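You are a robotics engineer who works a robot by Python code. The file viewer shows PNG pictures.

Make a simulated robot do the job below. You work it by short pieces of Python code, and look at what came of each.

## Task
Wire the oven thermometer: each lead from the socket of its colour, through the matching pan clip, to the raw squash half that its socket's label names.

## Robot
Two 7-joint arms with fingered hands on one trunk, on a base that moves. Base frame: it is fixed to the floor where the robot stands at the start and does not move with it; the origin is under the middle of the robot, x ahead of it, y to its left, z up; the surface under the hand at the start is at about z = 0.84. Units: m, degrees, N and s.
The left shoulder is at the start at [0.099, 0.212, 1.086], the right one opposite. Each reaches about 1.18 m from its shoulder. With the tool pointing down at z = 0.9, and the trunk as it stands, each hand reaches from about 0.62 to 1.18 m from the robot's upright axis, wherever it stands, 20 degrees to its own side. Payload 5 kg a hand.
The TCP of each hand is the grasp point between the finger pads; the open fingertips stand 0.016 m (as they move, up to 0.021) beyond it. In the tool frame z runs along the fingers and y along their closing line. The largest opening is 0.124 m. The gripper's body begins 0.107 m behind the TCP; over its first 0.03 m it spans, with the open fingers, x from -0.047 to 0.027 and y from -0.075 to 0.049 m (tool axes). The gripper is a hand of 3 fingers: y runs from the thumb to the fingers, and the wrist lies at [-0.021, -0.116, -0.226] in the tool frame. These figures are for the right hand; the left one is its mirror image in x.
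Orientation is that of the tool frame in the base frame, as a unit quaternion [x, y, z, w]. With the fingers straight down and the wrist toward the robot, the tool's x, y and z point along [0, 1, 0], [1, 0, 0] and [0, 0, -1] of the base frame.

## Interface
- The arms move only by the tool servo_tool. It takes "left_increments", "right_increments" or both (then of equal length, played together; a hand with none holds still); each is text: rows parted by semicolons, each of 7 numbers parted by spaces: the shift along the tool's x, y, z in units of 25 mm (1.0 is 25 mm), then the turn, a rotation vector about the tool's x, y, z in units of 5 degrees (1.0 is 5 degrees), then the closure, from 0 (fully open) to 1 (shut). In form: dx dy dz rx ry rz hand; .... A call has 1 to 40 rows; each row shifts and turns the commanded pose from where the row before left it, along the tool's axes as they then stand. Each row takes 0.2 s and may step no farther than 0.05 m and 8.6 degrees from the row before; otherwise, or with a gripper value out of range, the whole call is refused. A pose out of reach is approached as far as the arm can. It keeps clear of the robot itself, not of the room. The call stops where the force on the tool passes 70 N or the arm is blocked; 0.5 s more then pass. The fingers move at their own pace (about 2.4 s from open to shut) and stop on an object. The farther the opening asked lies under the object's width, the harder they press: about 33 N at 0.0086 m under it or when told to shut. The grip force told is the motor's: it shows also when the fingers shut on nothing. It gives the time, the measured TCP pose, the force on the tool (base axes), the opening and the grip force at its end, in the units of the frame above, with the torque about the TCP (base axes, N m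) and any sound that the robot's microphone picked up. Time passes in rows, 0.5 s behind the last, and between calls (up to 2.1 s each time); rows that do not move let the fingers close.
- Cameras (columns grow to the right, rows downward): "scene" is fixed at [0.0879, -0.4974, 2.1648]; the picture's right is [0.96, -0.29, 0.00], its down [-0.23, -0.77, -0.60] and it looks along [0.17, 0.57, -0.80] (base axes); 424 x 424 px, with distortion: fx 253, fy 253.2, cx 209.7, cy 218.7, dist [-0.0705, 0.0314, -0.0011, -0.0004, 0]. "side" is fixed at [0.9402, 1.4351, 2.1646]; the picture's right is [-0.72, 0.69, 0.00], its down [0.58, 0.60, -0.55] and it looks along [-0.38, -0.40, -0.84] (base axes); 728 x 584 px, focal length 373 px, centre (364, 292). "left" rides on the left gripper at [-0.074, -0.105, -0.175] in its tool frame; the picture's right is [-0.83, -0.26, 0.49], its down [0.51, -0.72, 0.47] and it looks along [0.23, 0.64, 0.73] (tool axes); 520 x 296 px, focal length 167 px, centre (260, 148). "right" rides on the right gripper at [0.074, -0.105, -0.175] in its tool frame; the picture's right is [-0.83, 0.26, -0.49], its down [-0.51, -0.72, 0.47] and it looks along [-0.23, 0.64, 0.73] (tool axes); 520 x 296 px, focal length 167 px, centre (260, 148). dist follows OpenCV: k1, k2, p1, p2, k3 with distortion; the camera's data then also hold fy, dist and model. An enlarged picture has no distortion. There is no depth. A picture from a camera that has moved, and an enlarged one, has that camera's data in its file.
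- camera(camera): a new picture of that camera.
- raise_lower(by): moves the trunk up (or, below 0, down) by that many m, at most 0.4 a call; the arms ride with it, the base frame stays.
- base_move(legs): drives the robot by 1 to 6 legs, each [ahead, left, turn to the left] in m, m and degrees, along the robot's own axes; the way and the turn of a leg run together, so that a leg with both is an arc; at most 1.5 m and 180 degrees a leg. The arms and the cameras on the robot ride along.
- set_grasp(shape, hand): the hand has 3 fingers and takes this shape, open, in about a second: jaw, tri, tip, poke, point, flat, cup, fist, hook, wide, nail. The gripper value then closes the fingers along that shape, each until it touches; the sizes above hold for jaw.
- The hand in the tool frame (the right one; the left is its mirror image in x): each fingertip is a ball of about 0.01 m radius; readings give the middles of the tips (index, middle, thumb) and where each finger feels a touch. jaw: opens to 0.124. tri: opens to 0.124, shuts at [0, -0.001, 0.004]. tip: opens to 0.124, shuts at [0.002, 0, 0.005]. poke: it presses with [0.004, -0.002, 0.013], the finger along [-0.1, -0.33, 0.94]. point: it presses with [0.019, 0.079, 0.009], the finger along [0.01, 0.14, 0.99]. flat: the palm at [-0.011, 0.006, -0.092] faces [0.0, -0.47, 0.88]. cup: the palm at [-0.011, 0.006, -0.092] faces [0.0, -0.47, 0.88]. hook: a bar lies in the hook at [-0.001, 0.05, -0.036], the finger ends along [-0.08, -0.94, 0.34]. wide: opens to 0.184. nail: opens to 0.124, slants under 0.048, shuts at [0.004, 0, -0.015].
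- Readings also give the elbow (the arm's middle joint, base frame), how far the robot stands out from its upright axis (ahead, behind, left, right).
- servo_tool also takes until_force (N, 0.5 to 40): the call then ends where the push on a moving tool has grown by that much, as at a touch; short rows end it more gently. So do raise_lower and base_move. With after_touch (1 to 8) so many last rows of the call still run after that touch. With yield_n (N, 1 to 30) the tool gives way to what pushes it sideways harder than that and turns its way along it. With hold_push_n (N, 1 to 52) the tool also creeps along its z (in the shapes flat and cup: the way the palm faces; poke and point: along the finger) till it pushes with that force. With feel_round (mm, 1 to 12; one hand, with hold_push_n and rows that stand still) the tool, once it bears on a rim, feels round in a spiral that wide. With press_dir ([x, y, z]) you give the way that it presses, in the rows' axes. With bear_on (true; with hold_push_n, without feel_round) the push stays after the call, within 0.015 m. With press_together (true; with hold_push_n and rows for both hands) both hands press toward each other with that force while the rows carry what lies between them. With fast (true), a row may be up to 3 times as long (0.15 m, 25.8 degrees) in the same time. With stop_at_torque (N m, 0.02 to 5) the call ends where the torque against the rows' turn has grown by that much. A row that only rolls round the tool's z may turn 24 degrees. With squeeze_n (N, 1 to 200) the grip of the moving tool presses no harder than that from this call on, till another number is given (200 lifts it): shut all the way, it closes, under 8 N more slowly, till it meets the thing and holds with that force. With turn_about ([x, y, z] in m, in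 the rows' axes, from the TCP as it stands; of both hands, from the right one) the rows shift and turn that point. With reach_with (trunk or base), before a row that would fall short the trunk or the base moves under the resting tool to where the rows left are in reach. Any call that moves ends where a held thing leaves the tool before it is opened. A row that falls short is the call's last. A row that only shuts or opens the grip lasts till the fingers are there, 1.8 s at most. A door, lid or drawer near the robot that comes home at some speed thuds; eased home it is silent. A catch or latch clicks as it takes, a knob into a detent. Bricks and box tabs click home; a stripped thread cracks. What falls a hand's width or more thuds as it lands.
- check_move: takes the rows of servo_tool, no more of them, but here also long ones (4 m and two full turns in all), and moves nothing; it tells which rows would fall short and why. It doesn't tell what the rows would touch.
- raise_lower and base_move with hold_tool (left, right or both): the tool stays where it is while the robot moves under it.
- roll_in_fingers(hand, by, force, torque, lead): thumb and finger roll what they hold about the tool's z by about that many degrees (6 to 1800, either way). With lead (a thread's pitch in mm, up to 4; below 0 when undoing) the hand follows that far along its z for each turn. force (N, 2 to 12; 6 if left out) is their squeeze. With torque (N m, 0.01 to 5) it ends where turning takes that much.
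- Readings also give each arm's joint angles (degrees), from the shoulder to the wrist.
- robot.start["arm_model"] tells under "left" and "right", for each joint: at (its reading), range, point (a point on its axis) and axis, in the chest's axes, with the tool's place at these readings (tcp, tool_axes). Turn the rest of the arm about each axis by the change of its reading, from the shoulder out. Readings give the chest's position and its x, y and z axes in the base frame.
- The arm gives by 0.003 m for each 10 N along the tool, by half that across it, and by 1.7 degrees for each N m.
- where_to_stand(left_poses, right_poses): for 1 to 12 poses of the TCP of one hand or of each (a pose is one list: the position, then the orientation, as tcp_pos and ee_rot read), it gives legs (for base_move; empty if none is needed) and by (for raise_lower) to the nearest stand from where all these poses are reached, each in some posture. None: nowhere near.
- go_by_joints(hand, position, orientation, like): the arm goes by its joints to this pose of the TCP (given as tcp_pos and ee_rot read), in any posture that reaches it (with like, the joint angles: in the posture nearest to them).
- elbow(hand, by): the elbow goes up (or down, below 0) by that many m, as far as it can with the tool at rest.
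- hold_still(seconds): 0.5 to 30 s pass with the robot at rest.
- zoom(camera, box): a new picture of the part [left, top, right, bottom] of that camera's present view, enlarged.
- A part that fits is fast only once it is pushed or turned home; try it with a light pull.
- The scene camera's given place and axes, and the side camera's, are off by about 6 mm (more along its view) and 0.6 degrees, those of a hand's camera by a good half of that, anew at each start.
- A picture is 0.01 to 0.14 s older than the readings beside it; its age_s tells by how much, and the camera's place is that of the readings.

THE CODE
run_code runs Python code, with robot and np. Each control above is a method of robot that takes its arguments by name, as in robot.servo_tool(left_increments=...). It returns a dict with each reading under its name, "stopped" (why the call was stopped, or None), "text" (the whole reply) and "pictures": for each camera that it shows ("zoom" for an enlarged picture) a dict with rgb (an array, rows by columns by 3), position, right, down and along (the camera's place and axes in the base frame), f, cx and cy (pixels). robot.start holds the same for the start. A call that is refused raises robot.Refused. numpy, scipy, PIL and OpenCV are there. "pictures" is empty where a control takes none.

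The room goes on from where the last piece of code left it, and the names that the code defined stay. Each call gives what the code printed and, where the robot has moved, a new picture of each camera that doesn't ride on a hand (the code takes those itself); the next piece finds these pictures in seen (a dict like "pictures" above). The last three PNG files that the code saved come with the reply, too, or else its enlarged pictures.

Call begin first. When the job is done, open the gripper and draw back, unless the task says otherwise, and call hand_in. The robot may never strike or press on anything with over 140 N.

Request:
begin()

```text
The code runs in /workdir/runs/start0.
clock: 0.0
left_tcp_pos: [0.5703, 0.5884, 1.0888]
left_ee_rot: [0.707, 0.707, 0.0, 0.0]
left_force: [0.4, -0.1, -0.2]
left_torque: [-0.01, 0.02, 0.03]
left_finger_gap: 0.1237
left_grasp_force: 0.1
left_shape: jaw
left_fingertips: [[-0.0095, 0.0712, 0.0044], [0.0159, 0.07, 0.0044], [0.0006, -0.0717, 0.0024]]
left_joint angles: [32.5, 80.9, 42.4, 111.1, 84.0, -93.8, 14.9]
left_elbow: [0.12, 0.6895, 1.0328]
right_tcp_pos: [0.8092, -0.0438, 1.0234]
right_ee_rot: [0.707, 0.707, 0.001, 0.0]
right_force: [-0.2, -0.5, 0.0]
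right_torque: [-0.03, 0.0, -0.01]
right_finger_gap: 0.1234
right_grasp_force: 0.1
right_shape: jaw
right_fingertips: [[0.0088, 0.0713, 0.0034], [-0.0159, 0.0715, 0.0054], [0.0004, -0.0714, 0.0024]]
right_joint angles: [122.3, 31.6, -64.7, 102.3, -123.2, 97.6, -119.3]
right_elbow: [0.5242, -0.435, 1.0731]
trunk travel left (down, up): [-0.275, 0.288]
robot x, y, heading: [0.0024, 0.0003, 0.2]
stands out: [0.905, 0.297, 0.764, 0.524]
chest position: [0.0836, 0.001, 1.0971]
chest axes: [[0.8074, 0.0, -0.59], [0.0, 1.0, 0.0], [0.59, 0.0, 0.8074]]
at 0 s; pictures: scene, side
```

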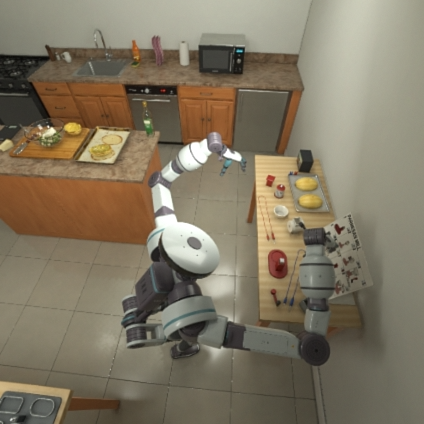

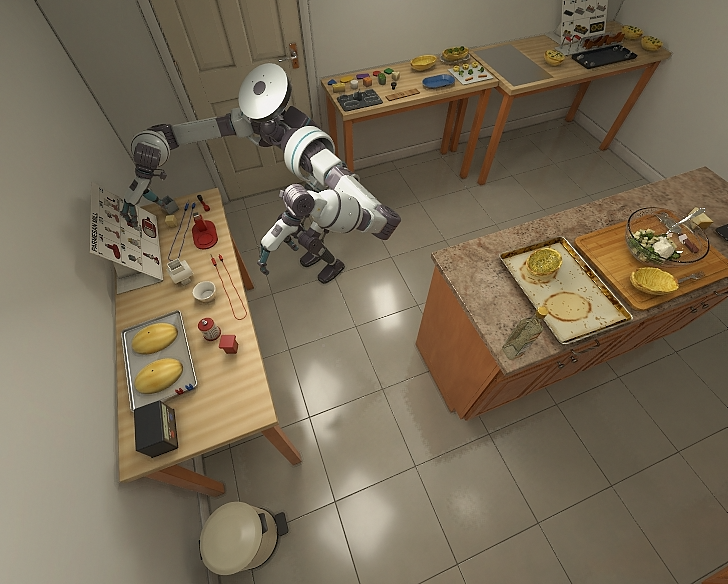

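```python
import numpy as np, json
from PIL import Image
print(robot.start.keys())
print(robot.start['arm_model'])
def save(p,name,scale=1):
    im=Image.fromarray(np.asarray(p['rgb']).astype('uint8'))
    if scale!=1: im=im.resize((int(im.width*scale),int(im.height*scale)),Image.LANCZOS)
    im.save(name)
z1=robot.zoom(camera='side',box=[100,300,260,470])['pictures']['zoom']
z2=robot.zoom(camera='side',box=[130,180,270,330])['pictures']['zoom']
z3=robot.zoom(camera='scene',box=[245,140,345,240])['pictures']['zoom']
for k,v in z1.items():
    print(k, v if k!='rgb' else v.shape)
save(z1,'a.png');save(z2,'b.png');save(z3,'c.png')
```

```text
dict_keys(['stopped', 'text', 'clock', 'left_tcp_pos', 'left_ee_rot', 'left_force', 'left_torque', 'left_finger_gap', 'left_grasp_force', 'left_shape', 'left_fingertips', 'left_joint angles', 'left_elbow', 'right_tcp_pos', 'right_ee_rot', 'right_force', 'right_torque', 'right_finger_gap', 'right_grasp_force', 'right_shape', 'right_fingertips', 'right_joint angles', 'right_elbow', 'trunk travel left (down, up)', 'robot x, y, heading', 'stands out', 'chest position', 'chest axes', 'pictures', 'arm_model'])
{'left': {'at': [32.46, 80.86, 42.44, 111.12, 84.03, -93.77, 14.86], 'range': [[-66.0, 170.0], [-23.0, 147.0], [-147.0, 147.0], [2.0, 144.0], [-164.0, 164.0], [-115.0, 115.0], [-172.0, 172.0]], 'point': [[0.02, 0.1279, 0.0], [0.02, 0.2117, 0.0], [0.0322, 0.3534, -0.0192], [0.0703, 0.6879, -0.0297], [0.1072, 0.6862, 0.1113], [0.1722, 0.6094, 0.3943], [0.2249, 0.6094, 0.3783]], 'axis': [[0.0, -1.0, 0.0], [0.8438, 0.0, 0.5367], [-0.0853, -0.9873, 0.134], [0.9604, -0.1172, -0.2526], [-0.2166, 0.2558, -0.9422], [-0.0743, -0.9666, -0.2453], [-0.9571, 0.0, 0.2898]], 'slides': [False, False, False, False, False, False, False], 'tcp': [0.3988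, 0.5881, 0.2805], 'tool_axes': [[0.0, 1.0, -0.0001], [0.8074, 0.0, 0.59], [0.59, 0.0, -0.8074]]}, 'right': {'at': [122.25, 31.55, -64.7, 102.31, -123.17, 97.58, -119.32], 'range': [[-66.0, 170.0], [-23.0, 147.0], [-147.0, 147.0], [2.0, 144.0], [-164.0, 164.0], [-115.0, 115.0], [-172.0, 172.0]], 'point': [[0.02, -0.128, 0.0], [0.02, -0.2117, 0.0], [0.1234, -0.2868, 0.0653], [0.3709, -0.4344, 0.2396], [0.3996, -0.3247, 0.3313], [0.4039, -0.0652, 0.4823], [0.4566, -0.0652, 0.4663]], 'axis': [[0.0, -1.0, 0.0], [0.5337, 0.0, -0.8457], [0.7207, -0.5233, 0.4548], [-0.6716, -0.3641, 0.6453], [0.0144, 0.8643, 0.5027], [-0.2527, 0.4896, -0.8345], [0.9571, 0.0, -0.2898]], 'slides': [False, False, False, False, False, False, False], 'tcp': [0.6304, -0.0438, 0.3685], 'tool_axes': [[0.0, 1.0, 0.0], [0.8074, 0.0, 0.59], [0.59, 0.0, -0.8074]]}}
position [0.9402 1.4351 2.1646]
right [-0.72   0.694  0.   ]
down [ 0.5801  0.6019 -0.5489]
along [-0.3809 -0.3952 -0.8359]
f 1281.5
cx 996.1
cy -27.5
age_s 0.092
rgb (584, 728, 3)
at 0 s; pictures: a.png, b.png, c.png
```

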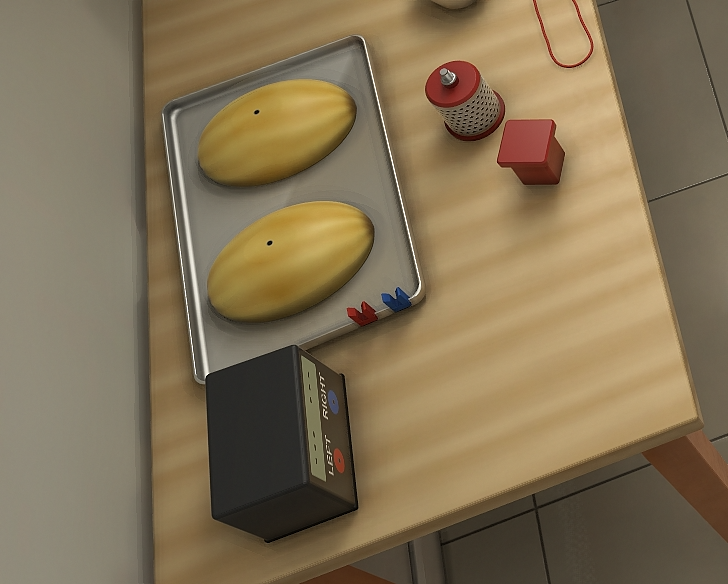

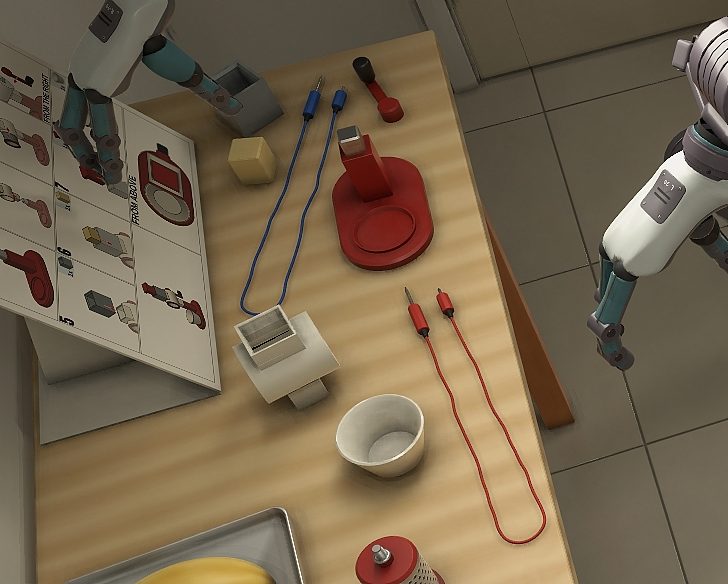

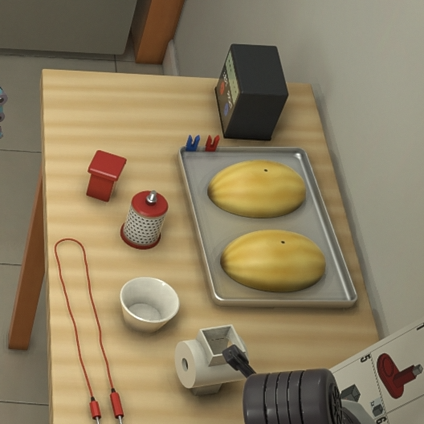

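```python
import cv2
from scipy.spatial.transform import Rotation as Rot
def ray(p,u,v):
    if 'dist' in p and p.get('dist') is not None and np.any(np.array(p['dist'])!=0):
        K=np.array([[p['f'],0,p['cx']],[0,p.get('fy',p['f']),p['cy']],[0,0,1]])
        x,y=cv2.undistortPoints(np.array([[[u,v]]],float),K,np.array(p['dist'],float))[0,0]
    else:
        x=(u-p['cx'])/p['f'];y=(v-p['cy'])/p.get('fy',p['f'])
    d=np.array(p['along'])+x*np.array(p['right'])+y*np.array(p['down'])
    return np.array(p['position'],float),d/np.linalg.norm(d)
def onz(p,u,v,z):
    o,d=ray(p,u,v);return o+d*(z-o[2])/d[2]
def proj(p,X):
    X=np.array(X)-np.array(p['position'])
    z=X@np.array(p['along'])
    return np.array([p['cx']+p['f']*(X@np.array(p['right']))/z,p['cy']+p.get('fy',p['f'])*(X@np.array(p['down']))/z])
def tri(*obs):
    A=np.zeros((3,3));b=np.zeros(3);R=[]
    for p,u,v in obs:
        o,d=ray(p,u,v);M=np.eye(3)-np.outer(d,d);A+=M;b+=M@o;R.append((o,M))
    X=np.linalg.solve(A,b)
    return X,[round(float(np.linalg.norm(M@(X-o))),4) for o,M in R]
np.set_printoptions(precision=4,suppress=True,linewidth=150)
def zoom(cam,box,name=None):
    p=robot.zoom(camera=cam,box=box)['pictures']['zoom']
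    if name: save(p,name)
    return p
za=zoom('side',[140,375,210,445],'a.png')
zb=zoom('side',[175,190,235,240],'b.png')
zc=zoom('side',[195,240,245,285],'c.png')
print('red hole',tri((z1,269,243),(z3,265,171)))
print('hole2',tri((z1,256,112),(z3,283,242)))
print('red clip',tri((z1,362,313),(z3,212,143)))
print('blue clip',tri((z1,397,298),(z3,193,143)))
print('red sock',tri((z1,340,461),(z3,223,98)))
print('table corner',tri((z1,699,418),(z3,42,70)))
```

```text
red hole (array([1.146 , 0.5414, 0.8836]), [0.0043, 0.0043])
hole2 (array([1.086 , 0.3866, 0.8845]), [0.0064, 0.0064])
red clip (array([1.1172, 0.659 , 0.8521]), [0.0043, 0.0043])
blue clip (array([1.0835, 0.6694, 0.852 ]), [0.0051, 0.0051])
red sock (array([1.2077, 0.7734, 0.841 ]), [0.0032, 0.0032])
table corner (array([0.9266, 0.9782, 0.816 ]), [0.0028, 0.0028])
at 0 s; pictures: a.png, b.png, c.png
```

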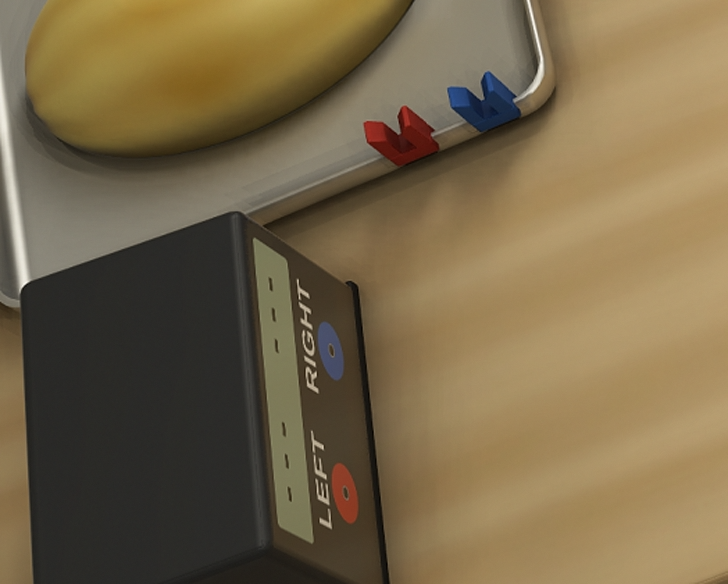

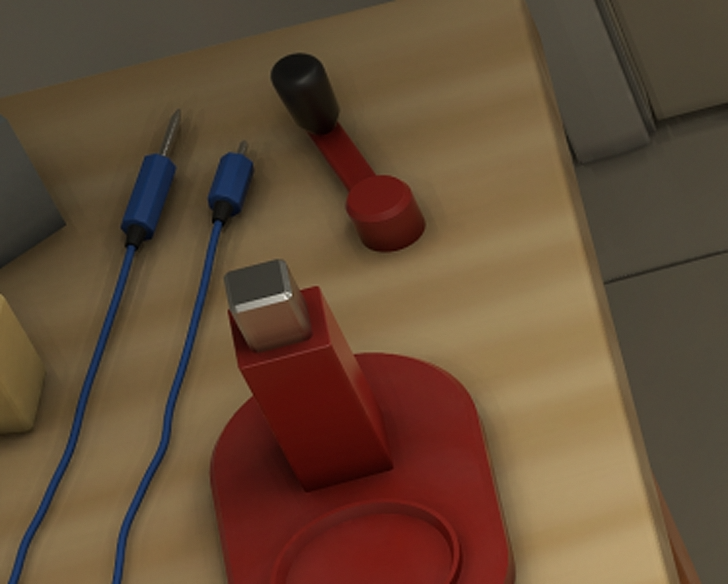

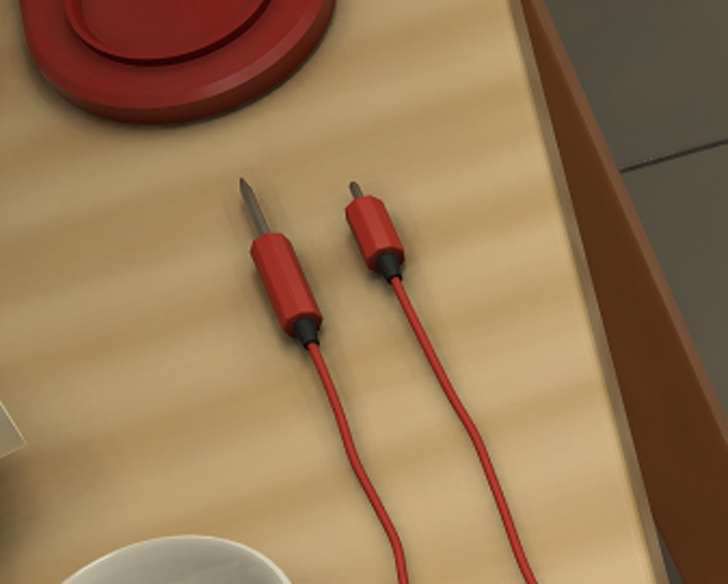

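```python
def cam(c,name=None,scale=2):
    p=robot.camera(camera=c)['pictures'][c]
    if name: save(p,name,scale)
    return p
pr=cam('right','a.png');pl=cam('left','b.png')
zs=zoom('side',[60,170,380,490]); 
def ortho(p,x0,x1,y0,y1,z,res=0.001):
    xs=np.arange(x1,x0,-res);ys=np.arange(y1,y0,-res)
    X,Y=np.meshgrid(xs,ys,indexing='ij')
    P=np.stack([X,Y,np.full_like(X,z)],-1)-np.array(p['position'])
    zz=P@np.array(p['along'])
    U=p['cx']+p['f']*(P@np.array(p['right']))/zz;V=p['cy']+p['f']*(P@np.array(p['down']))/zz
    return cv2.remap(np.asarray(p['rgb']).astype('uint8'),U.astype('f4'),V.astype('f4'),cv2.INTER_CUBIC)
im=ortho(zs,0.4,1.45,-0.5,1.1,0.83,0.00125).copy()
for x in np.arange(0.4,1.45,0.1):
    r=int((1.45-x)/0.00125);cv2.line(im,(0,r),(im.shape[1],r),(0,255,255),1);cv2.putText(im,'%.1f'%x,(2,r-2),0,0.45,(0,255,255))
for y in np.arange(-0.5,1.1,0.1):
    c=int((1.1-y)/0.00125);cv2.line(im,(c,0),(c,im.shape[0]),(0,255,255),1);cv2.putText(im,'%.1f'%y,(c+2,12),0,0.45,(0,255,255))
Image.fromarray(im).save('c.png')
```

```text
at 0 s; pictures: a.png, b.png, c.png
```

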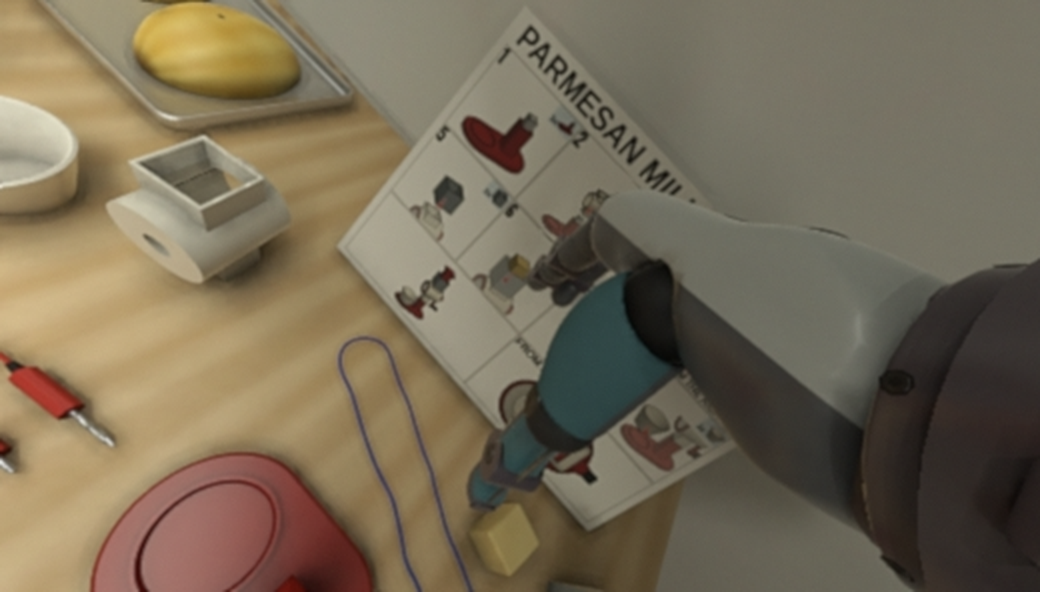

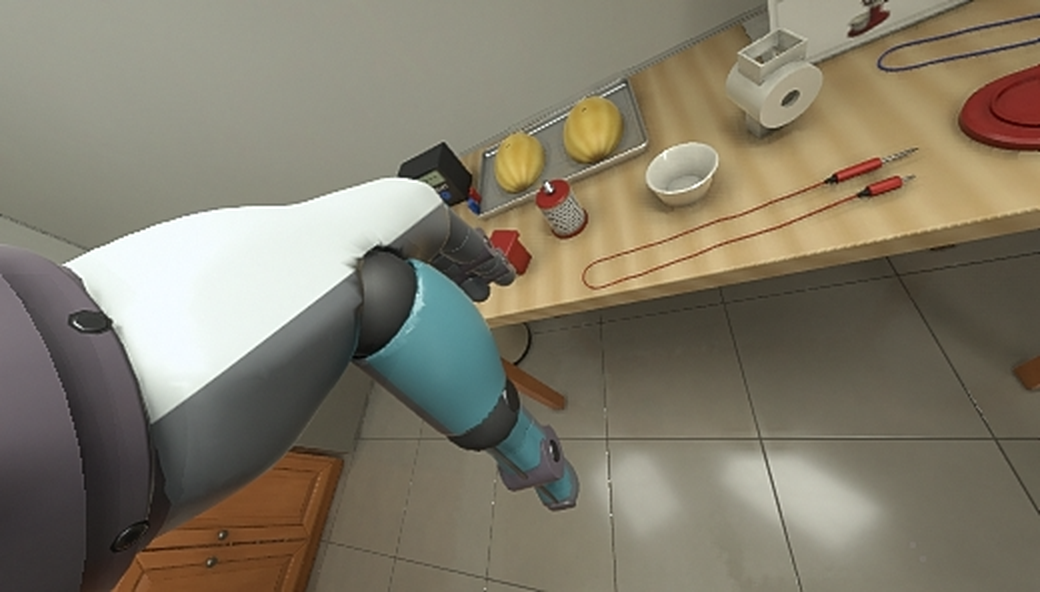

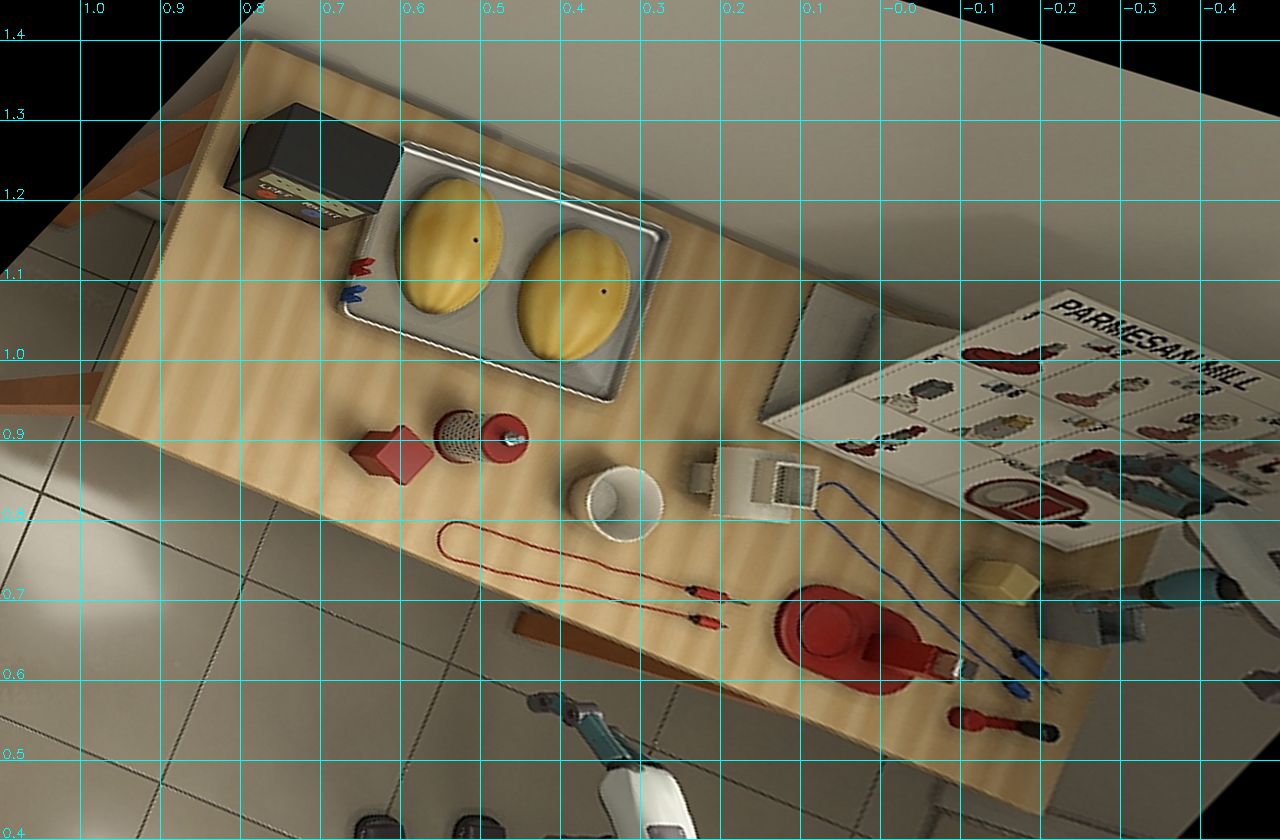

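```python
print('probe tip',tri((pr,112/2,443/2),(pl,917/2,150/2)),tri((pr,112/2,443/2),(pl,917/2,150/2),(zc,243,179)))
print('probe handle',tri((pr,45/2,391/2),(pl,857/2,169/2)),tri((pr,45/2,391/2),(pl,857/2,169/2),(zc,286,282)))
print('right hole',tri((pr,221/2,17/2),(pl,585/2,110/2)),tri((pr,221/2,17/2),(pl,585/2,110/2),(z1,256,112)))
TH=np.radians(-22.4)
RT=Rot.from_euler('z',TH).as_matrix()   # table->base
def T2B(p): return RT@np.array(p,float)
def B2T(p): return RT.T@np.array(p,float)
S=dict(robot.start)
GR={'left':0.0,'right':0.0}
def upd(r):
    for k,v in r.items():
        if k not in('pictures',): S[k]=v
    return r
def pose(h): return np.array(S[h+'_tcp_pos'],float),Rot.from_quat(S[h+'_ee_rot']).as_matrix()
def poseT(h):
    p,R=pose(h);return RT.T@p,RT.T@R
R0=np.array([[0,1,0],[1,0,0],[0,0,-1.]]).T  # columns: tool axes in table frame
def Rz(a): return Rot.from_euler('z',a,degrees=True).as_matrix()
def Rx(a): return Rot.from_euler('x',a,degrees=True).as_matrix()
def Ry(a): return Rot.from_euler('y',a,degrees=True).as_matrix()
def rows_between(p0,Ra,p1,Rb,g,step=0.03,ang=6,n=None):
    rv=Rot.from_matrix(Ra.T@Rb).as_rotvec()
    if n is None: n=max(1,int(np.ceil(np.linalg.norm(p1-p0)/step)),int(np.ceil(np.degrees(np.linalg.norm(rv))/ang)))
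    out=[];R=Ra.copy();dR=Rot.from_rotvec(rv/n).as_matrix()
    for i in range(n):
        d=R.T@((p1-p0)/n)
        out.append(list(d/0.025)+list(np.degrees(rv/n)/5)+[g]);R=R@dR
    return out
def txt(rows): return '; '.join(' '.join('%.5f'%x for x in r) for r in rows)
def st(h=None):
    for hh in ([h] if h else ['left','right']):
        p,R=poseT(hh)
        print(hh,'T',p,'x',R[:,0].round(3),'z',R[:,2].round(3),'F',B2T(S[hh+'_force']).round(1),'gap',S[hh+'_finger_gap'],'gf',S[hh+'_grasp_force'],'J',S[hh+'_joint angles'],'elb',B2T(S[hh+'_elbow']).round(2))
def path_rows(h,wps,step=0.03,ang=6,g=None):
    p,R=poseT(h);rows=[]
    if g is None: g=GR[h]
    for (q,Q) in wps:
        q=p if q is None else np.array(q,float);Q=R if Q is None else Q
        rows+=rows_between(p,R,q,Q,g,step,ang);p,R=q,Q
    return rows
def run(h,rows,**kw):
    for i in range(0,len(rows),40):
        r=upd(robot.servo_tool(**{h+'_increments':txt(rows[i:i+40])},**kw))
        GR[h]=rows[min(i+39,len(rows)-1)][6]
        if r['stopped']: print('STOPPED',r['stopped']);break
    return r
def go(h,q=None,Q=None,step=0.03,ang=6,g=None,quiet=False,**kw):
    r=run(h,path_rows(h,[(q,Q)],step,ang,g),**kw)
    if not quiet: st(h)
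    return r
def chk(h,wps):
    rows=path_rows(h,wps,0.1,20)
    return robot.check_move(**{h+'_increments':txt(rows)})['text']
def P7(q,Q): return list(T2B(q))+list(Rot.from_matrix(RT@Q).as_quat())
def baseT():
    x,y,a=S['robot x, y, heading'];p=B2T([x,y,0]);return p[0],p[1],a-np.degrees(TH)
st();print(baseT())
print(chk('right',[([0.62,0.22,1.12],None)]))
```

```text
probe tip (array([0.7044, 0.155 , 0.8534]), [0.0007, 0.0007]) (array([0.7012, 0.1611, 0.8437]), [0.0044, 0.0117, 0.0141])
probe handle (array([0.718 , 0.2056, 0.8568]), [0.0, 0.0]) (array([0.7152, 0.213 , 0.8464]), [0.0037, 0.0128, 0.0148])
right hole (array([1.085 , 0.3816, 0.9079]), [0.0024, 0.0024]) (array([1.0854, 0.3884, 0.9013]), [0.0042, 0.0105, 0.014])
left T [0.303  0.7613 1.0888] x [-0.381  0.925  0.   ] z [ 0.  0. -1.] F [ 0.4  0.1 -0.2] gap 0.1237 gf 0.1 J [32.5, 80.9, 42.4, 111.1, 84.0, -93.8, 14.9] elb [-0.15  0.68  1.03]
right T [0.7648 0.2679 1.0234] x [-0.381  0.925  0.001] z [ 0.001  0.002 -1.   ] F [ 0.  -0.5  0. ] gap 0.1234 gf 0.1 J [122.3, 31.6, -64.7, 102.3, -123.2, 97.6, -119.3] elb [ 0.65 -0.2   1.07]
(np.float64(0.002104589367764469), np.float64(0.0011919327133243516), np.float64(22.599999999999998))
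every row is in reach
right fingertips at the last pose, as now bent (base frame): [[0.728, -0.024, 1.116], [0.729, -0.049, 1.115], [0.585, -0.033, 1.118]]
at 0 s; pictures: scene, side
```

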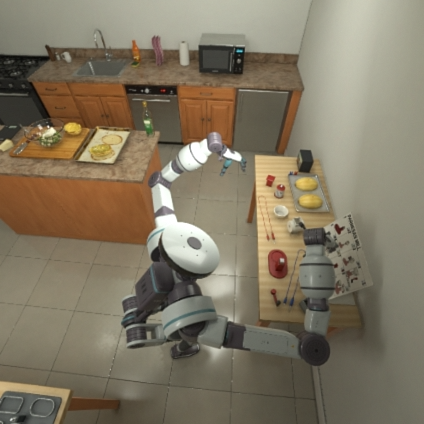

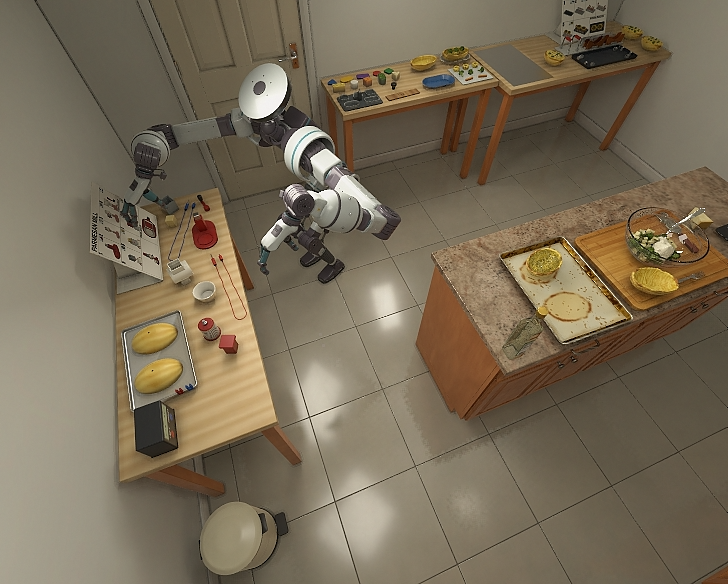

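```python
go('right',[0.62,0.22,1.10])
r=upd(robot.raise_lower(by=0.15));print(r['text']);st()
```

```text
right T [0.6203 0.2217 1.1014] x [-0.381  0.925  0.001] z [ 0.003  0.003 -1.   ] F [-0.1 -2.  -0.5] gap 0.1239 gf 0.1 J [140.6, 36.9, -72.7, 119.2, -104.7, 101.3, -102.0] elb [ 0.63 -0.25  1.19]
clock: 4.0
left_tcp_pos: [0.5696, 0.5894, 1.2385]
left_ee_rot: [0.707, 0.707, -0.002, -0.001]
left_force: [0.5, 0.2, -0.3]
left_torque: [0.03, 0.0, -0.03]
left_finger_gap: 0.1237
left_grasp_force: 0.1
left_shape: jaw
left_fingertips: [[-0.0095, 0.0712, 0.0044], [0.0159, 0.07, 0.0044], [0.0006, -0.0717, 0.0024]]
left_joint angles: [38.9, 83.8, 26.9, 107.8, 84.9, -91.9, 15.0]
left_elbow: [0.112, 0.687, 1.1894]
right_tcp_pos: [0.6573, -0.0323, 1.2494]
right_ee_rot: [0.707, 0.708, -0.001, -0.001]
right_force: [0.5, 0.5, 0.0]
right_torque: [0.01, -0.01, 0.01]
right_finger_gap: 0.1239
right_grasp_force: 0.0
right_shape: jaw
right_fingertips: [[0.0088, 0.0713, 0.0034], [-0.0159, 0.0715, 0.0054], [0.0004, -0.0714, 0.0024]]
right_joint angles: [128.5, 35.0, -68.1, 115.3, -107.7, 103.9, -106.2]
right_elbow: [0.4798, -0.4558, 1.3077]
trunk travel left (down, up): [-0.419, 0.144]
robot x, y, heading: [0.0025, 0.0003, 0.2]
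stands out: [0.754, 0.264, 0.764, 0.545]
chest position: [0.0592, 0.0005, 1.2322]
chest axes: [[0.8787, -0.0001, -0.4775], [0.0, 1.0, -0.0002], [0.4775, 0.0001, 0.8787]]
left T [0.302  0.762  1.2385] x [-0.381  0.925 -0.001] z [-0.003 -0.003 -1.   ] F [ 0.4  0.4 -0.3] gap 0.1237 gf 0.1 J [38.9, 83.8, 26.9, 107.8, 84.9, -91.9, 15.0] elb [-0.16  0.68  1.19]
right T [0.62   0.2206 1.2494] x [-0.382  0.924  0.   ] z [-0.003 -0.001 -1.   ] F [0.3 0.7 0. ] gap 0.1239 gf 0.0 J [128.5, 35.0, -68.1, 115.3, -107.7, 103.9, -106.2] elb [ 0.62 -0.24  1.31]
at 4 s; pictures: scene, side
```

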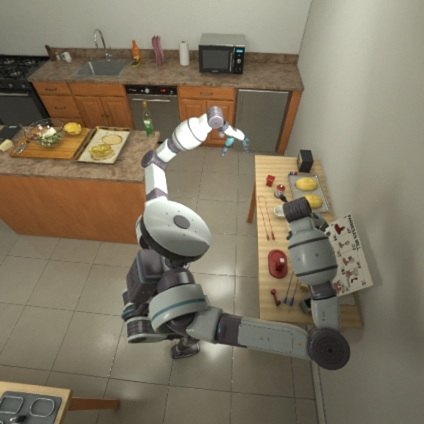

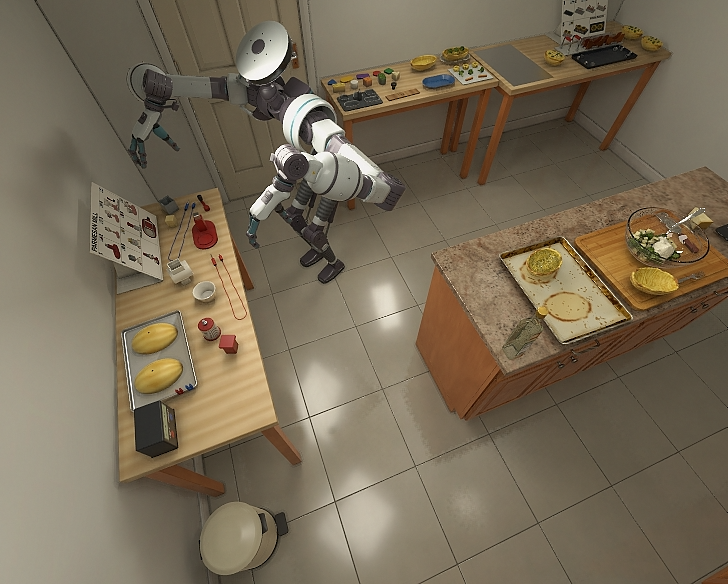

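```python
sd=seen['side'];sc=seen['scene']
print(sc.keys())
for a,b in [((432,253),(146,182)),((507,377),(159,133))]:
    X,e=tri((sd,*a),(sc,*b));print(X,B2T(X),e)
for a in [(278,423),(120,481),(218,189)]:
    print(B2T(onz(sd,*a,0.84)))
```

```text
dict_keys(['position', 'right', 'down', 'along', 'f', 'cx', 'cy', 'fy', 'dist', 'model', 'age_s', 'rgb'])
[0.013  0.8828 0.8761] [-0.3244  0.8211  0.8761] [0.0183, 0.0183]
[0.2245 1.4471 0.86  ] [-0.3439  1.4235  0.86  ] [0.0031, 0.0031]
[0.4778 1.2703 0.84  ]
[0.9911 1.2609 0.84  ]
[0.4729 0.003  0.84  ]
at 4 s; pictures: none, as the robot has not moved
```

```python
def drive_to(u,v,hd=0,**kw):
    u0,v0,a0=baseT();legs=[]
    if abs(hd-a0)>0.7: legs.append([0,0,float(hd-a0)]);a=hd
    else: a=a0
    d=Rz(-a)@np.array([u-u0,v-v0,0])
    if np.linalg.norm(d)>0.004: legs.append([float(d[0]),float(d[1]),0])
    r=upd(robot.base_move(legs=legs,**kw));print('stopped',r['stopped'],np.round(baseT(),3),S['stands out']);return r
drive_to(0.05,0.95);st()
```

```text
stopped None [ 0.059  0.952 -0.8  ] [0.753, 0.265, 0.764, 0.547]
left T [0.6365 1.5311 1.2396] x [0.015 1.    0.001] z [-0.002  0.001 -1.   ] F [1.3 0.6 0.3] gap 0.1235 gf 0.0 J [38.9, 84.0, 26.8, 107.8, 85.0, -91.8, 15.0] elb [0.18 1.64 1.19]
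right T [0.712  0.9087 1.2507] x [0.015 1.    0.002] z [-0.003  0.002 -1.   ] F [-0.4  0.  -0.3] gap 0.1239 gf 0.1 J [128.6, 35.1, -68.0, 115.3, -107.7, 103.9, -106.2] elb [0.52 0.49 1.31]
at 14 s; pictures: scene, side
```

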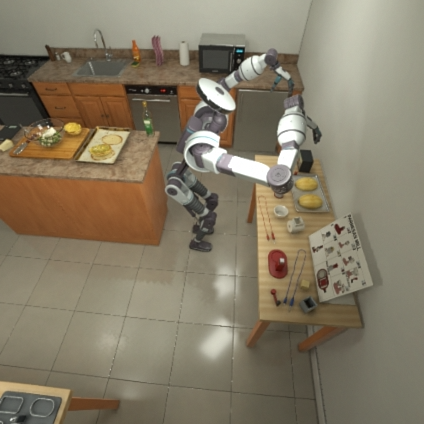

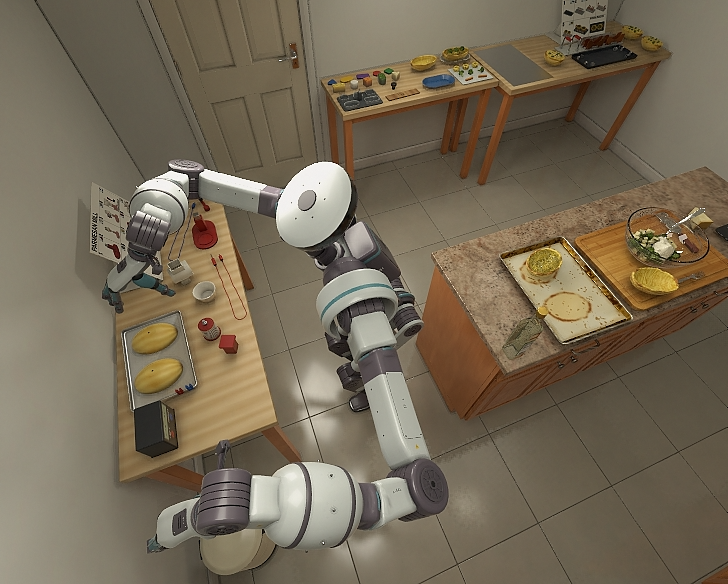

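```python
Rins=Rz(90)@R0
print(Rins)
print(chk('right',[([0.76,1.10,1.15],Rins),([0.76,1.10,1.02],Rins),([0.80,1.175,0.875],Rins)]))
go('right',[0.76,1.10,1.15],Rins);go('right',[0.76,1.10,1.02],Rins)
p1=cam('right','a.png')
```

```text
[[-1.  0.  0.]
 [ 0.  1.  0.]
 [ 0.  0. -1.]]
right hand would fall short: row 4, 5, 6, 7, 8, 9 (row 4: joint 7 at its end (1 is at the shoulder); short by 0.015 m and 6.0 degrees; another posture of the arm reaches the last pose; with reach_with the robot looks for a place from which the rows are in reach)
right fingertips at the last pose, as now bent (base frame): [[1.208, 0.849, 0.871], [1.231, 0.84, 0.87], [1.161, 0.713, 0.873]]
right T [0.7475 1.0479 1.1761] x [-0.912  0.411 -0.003] z [ 0.002 -0.004 -1.   ] F [ 0.2  1.2 -0.1] gap 0.1239 gf 0.0 J [118.6, 26.1, -68.4, 99.9, -91.0, 74.9, -172.4] elb [0.57 0.55 1.24]
right T [0.7474 1.047  1.1749] x [-0.911  0.413 -0.003] z [ 0.002 -0.004 -1.   ] F [-0.1 -1.1 -0.8] gap 0.1239 gf 0.1 J [119.6, 26.7, -70.4, 100.0, -90.2, 73.2, -172.3] elb [0.57 0.55 1.25]
at 17 s; pictures: scene, side, a.png
```

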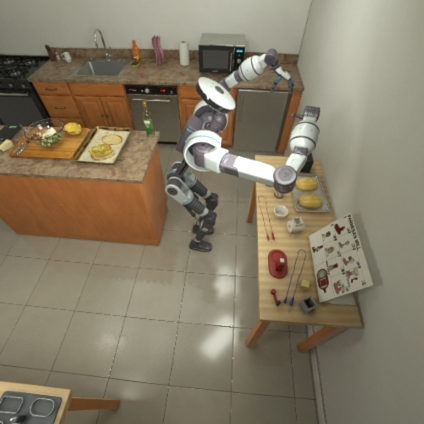

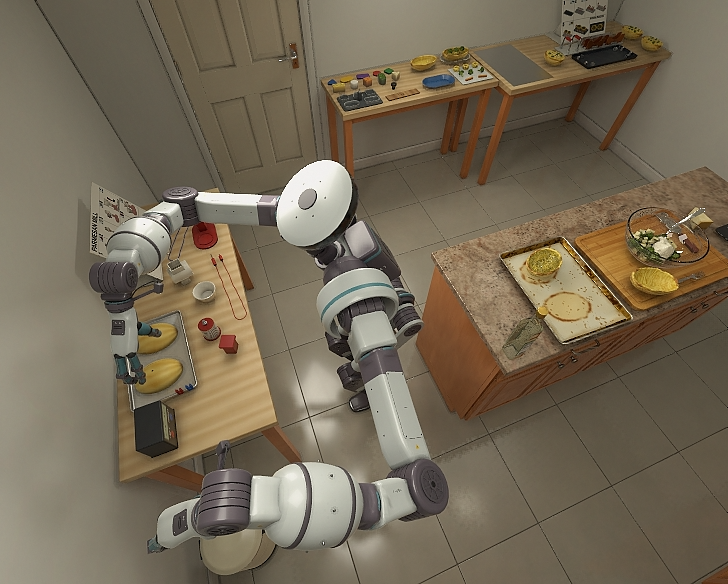

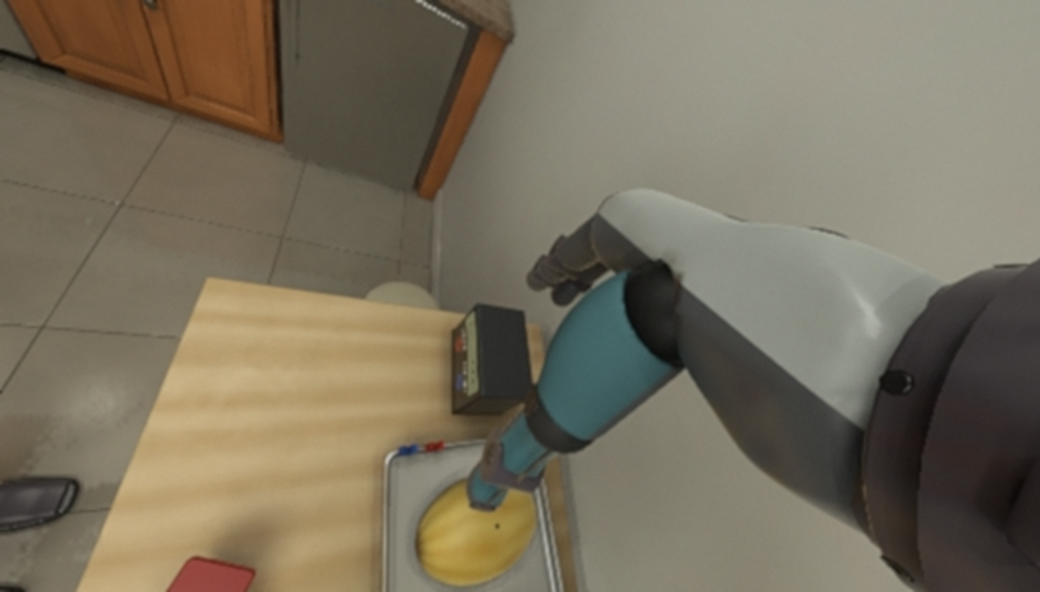

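```python
from scipy.optimize import least_squares
AM=robot.start['arm_model']
def fk_chest(h,q):
    m=AM[h];R=np.eye(3);t=np.zeros(3);pts=[]
    for i in range(7):
        a=np.array(m['axis'][i]);a=a/np.linalg.norm(a);p=np.array(m['point'][i])
        pts.append(R@p+t)
        Ri=Rot.from_rotvec(a*np.radians(q[i]-m['at'][i])).as_matrix()
        t=t+R@(p-Ri@p);R=R@Ri
    return R@np.array(m['tcp'])+t,R@np.array(m['tool_axes']).T,np.array(pts)
def chestT():
    return B2T(S['chest position']),RT.T@np.array(S['chest axes']).T
def fk(h,q,ch=None):
    c,C=ch if ch is not None else chestT()
    p,R,pts=fk_chest(h,q);return c+C@p,C@R,c+pts@C.T
for h in('left','right'):
    p,R,pts=fk(h,S[h+'_joint angles']);print(p,poseT(h)[0],np.degrees(Rot.from_matrix(R.T@poseT(h)[1]).magnitude()));print(pts)
def ik(h,q,Q,q0,ch=None,w=0.002):
    rg=np.array(AM[h]['range']);q0=np.clip(np.array(q0,float),rg[:,0]+2.1,rg[:,1]-2.1)
    mid=rg.mean(1);hr=(rg[:,1]-rg[:,0])/2
    def f(j):
        p,R,_=fk(h,j,ch)
        return np.r_[(p-q)*10,Rot.from_matrix(Q.T@R).as_rotvec()*2,w*(j-q0)/30,0.01*((j-mid)/hr)**3]
    s=least_squares(f,q0,bounds=(rg[:,0]+2,rg[:,1]-2))
    p,R,pts=fk(h,s.x,ch)
    return s.x,np.linalg.norm(p-q),np.degrees(Rot.from_matrix(Q.T@R).magnitude()),pts
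def iks(h,q,Q,ch=None,n=14,show=True):
    rg=np.array(AM[h]['range']);rs=np.random.RandomState(0);out=[]
    for i in range(n):
        j,e,a,pts=ik(h,np.array(q),Q,rg[:,0]+(rg[:,1]-rg[:,0])*(0.15+0.7*rs.rand(7)),ch,w=0.0003)
        if e<0.003 and a<1 and not any(np.abs(j-o[0]).max()<15 for o in out): out.append((j,pts))
    if show:
        for j,pts in out: print(j.round(0),'elbow',pts[3].round(2),'wrist',pts[5].round(2))
    return out
print('plug');iks('right',[0.80,1.175,0.875],Rins)
print('look');_=iks('right',[0.76,1.10,1.10],Rins)
```

```text
[0.6354 1.5313 1.2389] [0.6344 1.5323 1.2389] 0.11269609762828423
[[0.1324 1.0786 1.2267]
 [0.1338 1.1624 1.2267]
 [0.139  1.3049 1.2105]
 [0.1799 1.6389 1.1942]
 [0.2957 1.6353 1.2826]
 [0.5206 1.5548 1.4647]
 [0.5536 1.5542 1.4206]]
[0.7476 1.0479 1.1754] [0.7474 1.047  1.1749] 0.11556289127492775
[[0.1284 0.8228 1.2267]
 [0.1271 0.7391 1.2267]
 [0.2542 0.6726 1.2299]
 [0.5662 0.5473 1.2497]
 [0.6381 0.6637 1.3002]
 [0.7185 0.9348 1.4014]
 [0.7323 0.9647 1.3573]]
plug
[107.  10. -88.  75. -82.  54. 147.] elbow [0.59 0.68 1.13] wrist [0.82 1.06 1.1 ]
[ 98.   9. -74.  75.  86. -64. -33.] elbow [0.58 0.69 1.07] wrist [0.82 1.06 1.1 ]
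look
[129.  21. -93.  89. -64.  57. 152.] elbow [0.58 0.59 1.31] wrist [0.78 0.98 1.33]
[113.  19. -71.  89.  98. -73. -22.] elbow [0.59 0.61 1.2 ] wrist [0.78 0.98 1.33]
at 17 s; pictures: none, as the robot has not moved
```

```python
def goj(h,q,Q,like=None):
    v=P7(q,Q);kw={} if like is None else {'like':[float(x) for x in like]}
    r=upd(robot.go_by_joints(hand=h,position=[float(x) for x in v[:3]],orientation=[float(x) for x in v[3:]],**kw))
    print('stopped',r['stopped']);st(h);return r
go('right',[0.66,0.95,1.22],Rz(50)@R0)
j,e,a,pts=ik('right',np.array([0.68,0.98,1.2]),Rz(70)@R0,[113,19,-71,89,98,-73,-22]);print(j,e,a)
goj('right',[0.68,0.98,1.2],Rz(70)@R0,j)
```

```text
right T [0.6606 0.951  1.2226] x [-0.768  0.641 -0.003] z [ 0.004 -0.001 -1.   ] F [ 0.1 -0.8  0.1] gap 0.1239 gf 0.0 J [125.5, 40.3, -67.9, 117.9, -90.4, 78.2, -150.7] elb [0.51 0.45 1.28]
[120.6285  36.0043 -66.4324 110.4467  97.0921 -75.6808   5.7723] 6.269278197845012e-07 0.0002634577021012862
stopped None
right T [0.6806 0.9797 1.2009] x [-0.941  0.339  0.002] z [-0.002 -0.    -1.   ] F [ 0.8  0.1 -0.1] gap 0.1239 gf 0.1 J [119.1, 35.3, -64.5, 110.5, 96.1, -77.1, 6.1] elb [0.53 0.48 1.24]
at 24 s; pictures: scene, side
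```

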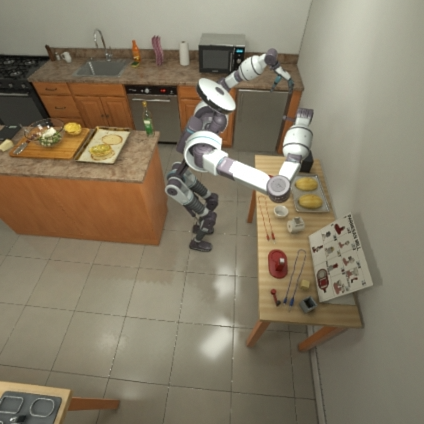

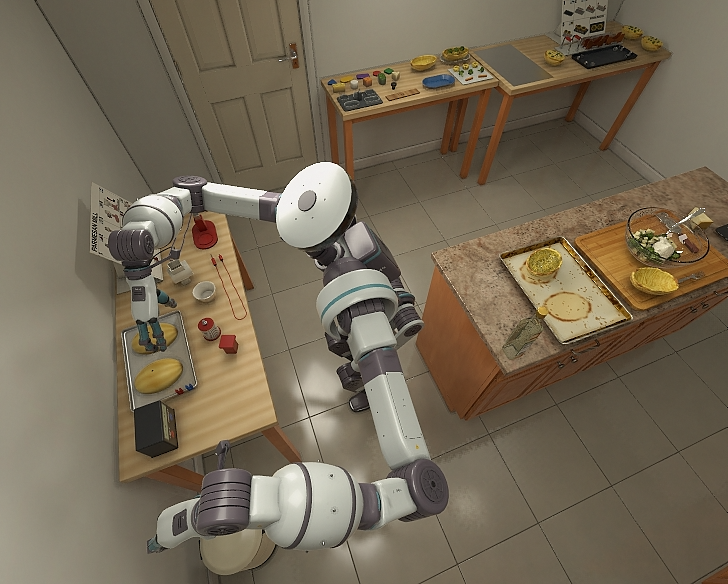

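```python
def zoom_at(c,X,half=30,name=None,p=None):
    # X in table frame
    if p is None: p=cam(c)
    u,v=proj(p,T2B(X));H,W=p['rgb'].shape[:2]
    hw=half*W/H
    u=np.clip(u,hw,W-hw);v=np.clip(v,half,H-half)
    return zoom(c,[float(u-hw),float(v-half),float(u+hw),float(v+half)],None)
go('right',[0.75,1.12,1.08],Rins);go('right',[0.75,1.12,0.98],Rins)
p1=cam('right','a.png')
q1=zoom_at('right',[0.765,1.03,0.875],25,p=p1);save(q1,'b.png',2)
q2=zoom_at('right',[0.82,1.15,0.88],25,p=p1);save(q2,'c.png',2)
```

```text
right T [0.7503 1.1206 1.0784] x [-1.     0.008 -0.   ] z [ 0.    -0.002 -1.   ] F [-0.8  0.1  0.4] gap 0.1239 gf 0.1 J [110.3, 17.1, -69.4, 90.1, 94.5, -73.3, -20.1] elb [0.59 0.62 1.17]
right T [0.7488 1.1201 0.9809] x [-1.    -0.002  0.001] z [-0.001 -0.004 -1.   ] F [ 0.1  0.5 -0.6] gap 0.1239 gf 0.0 J [104.7, 18.3, -73.3, 91.2, 90.6, -67.9, -22.7] elb [0.58 0.61 1.12]
at 28 s; pictures: scene, side, a.png, b.png, c.png
```

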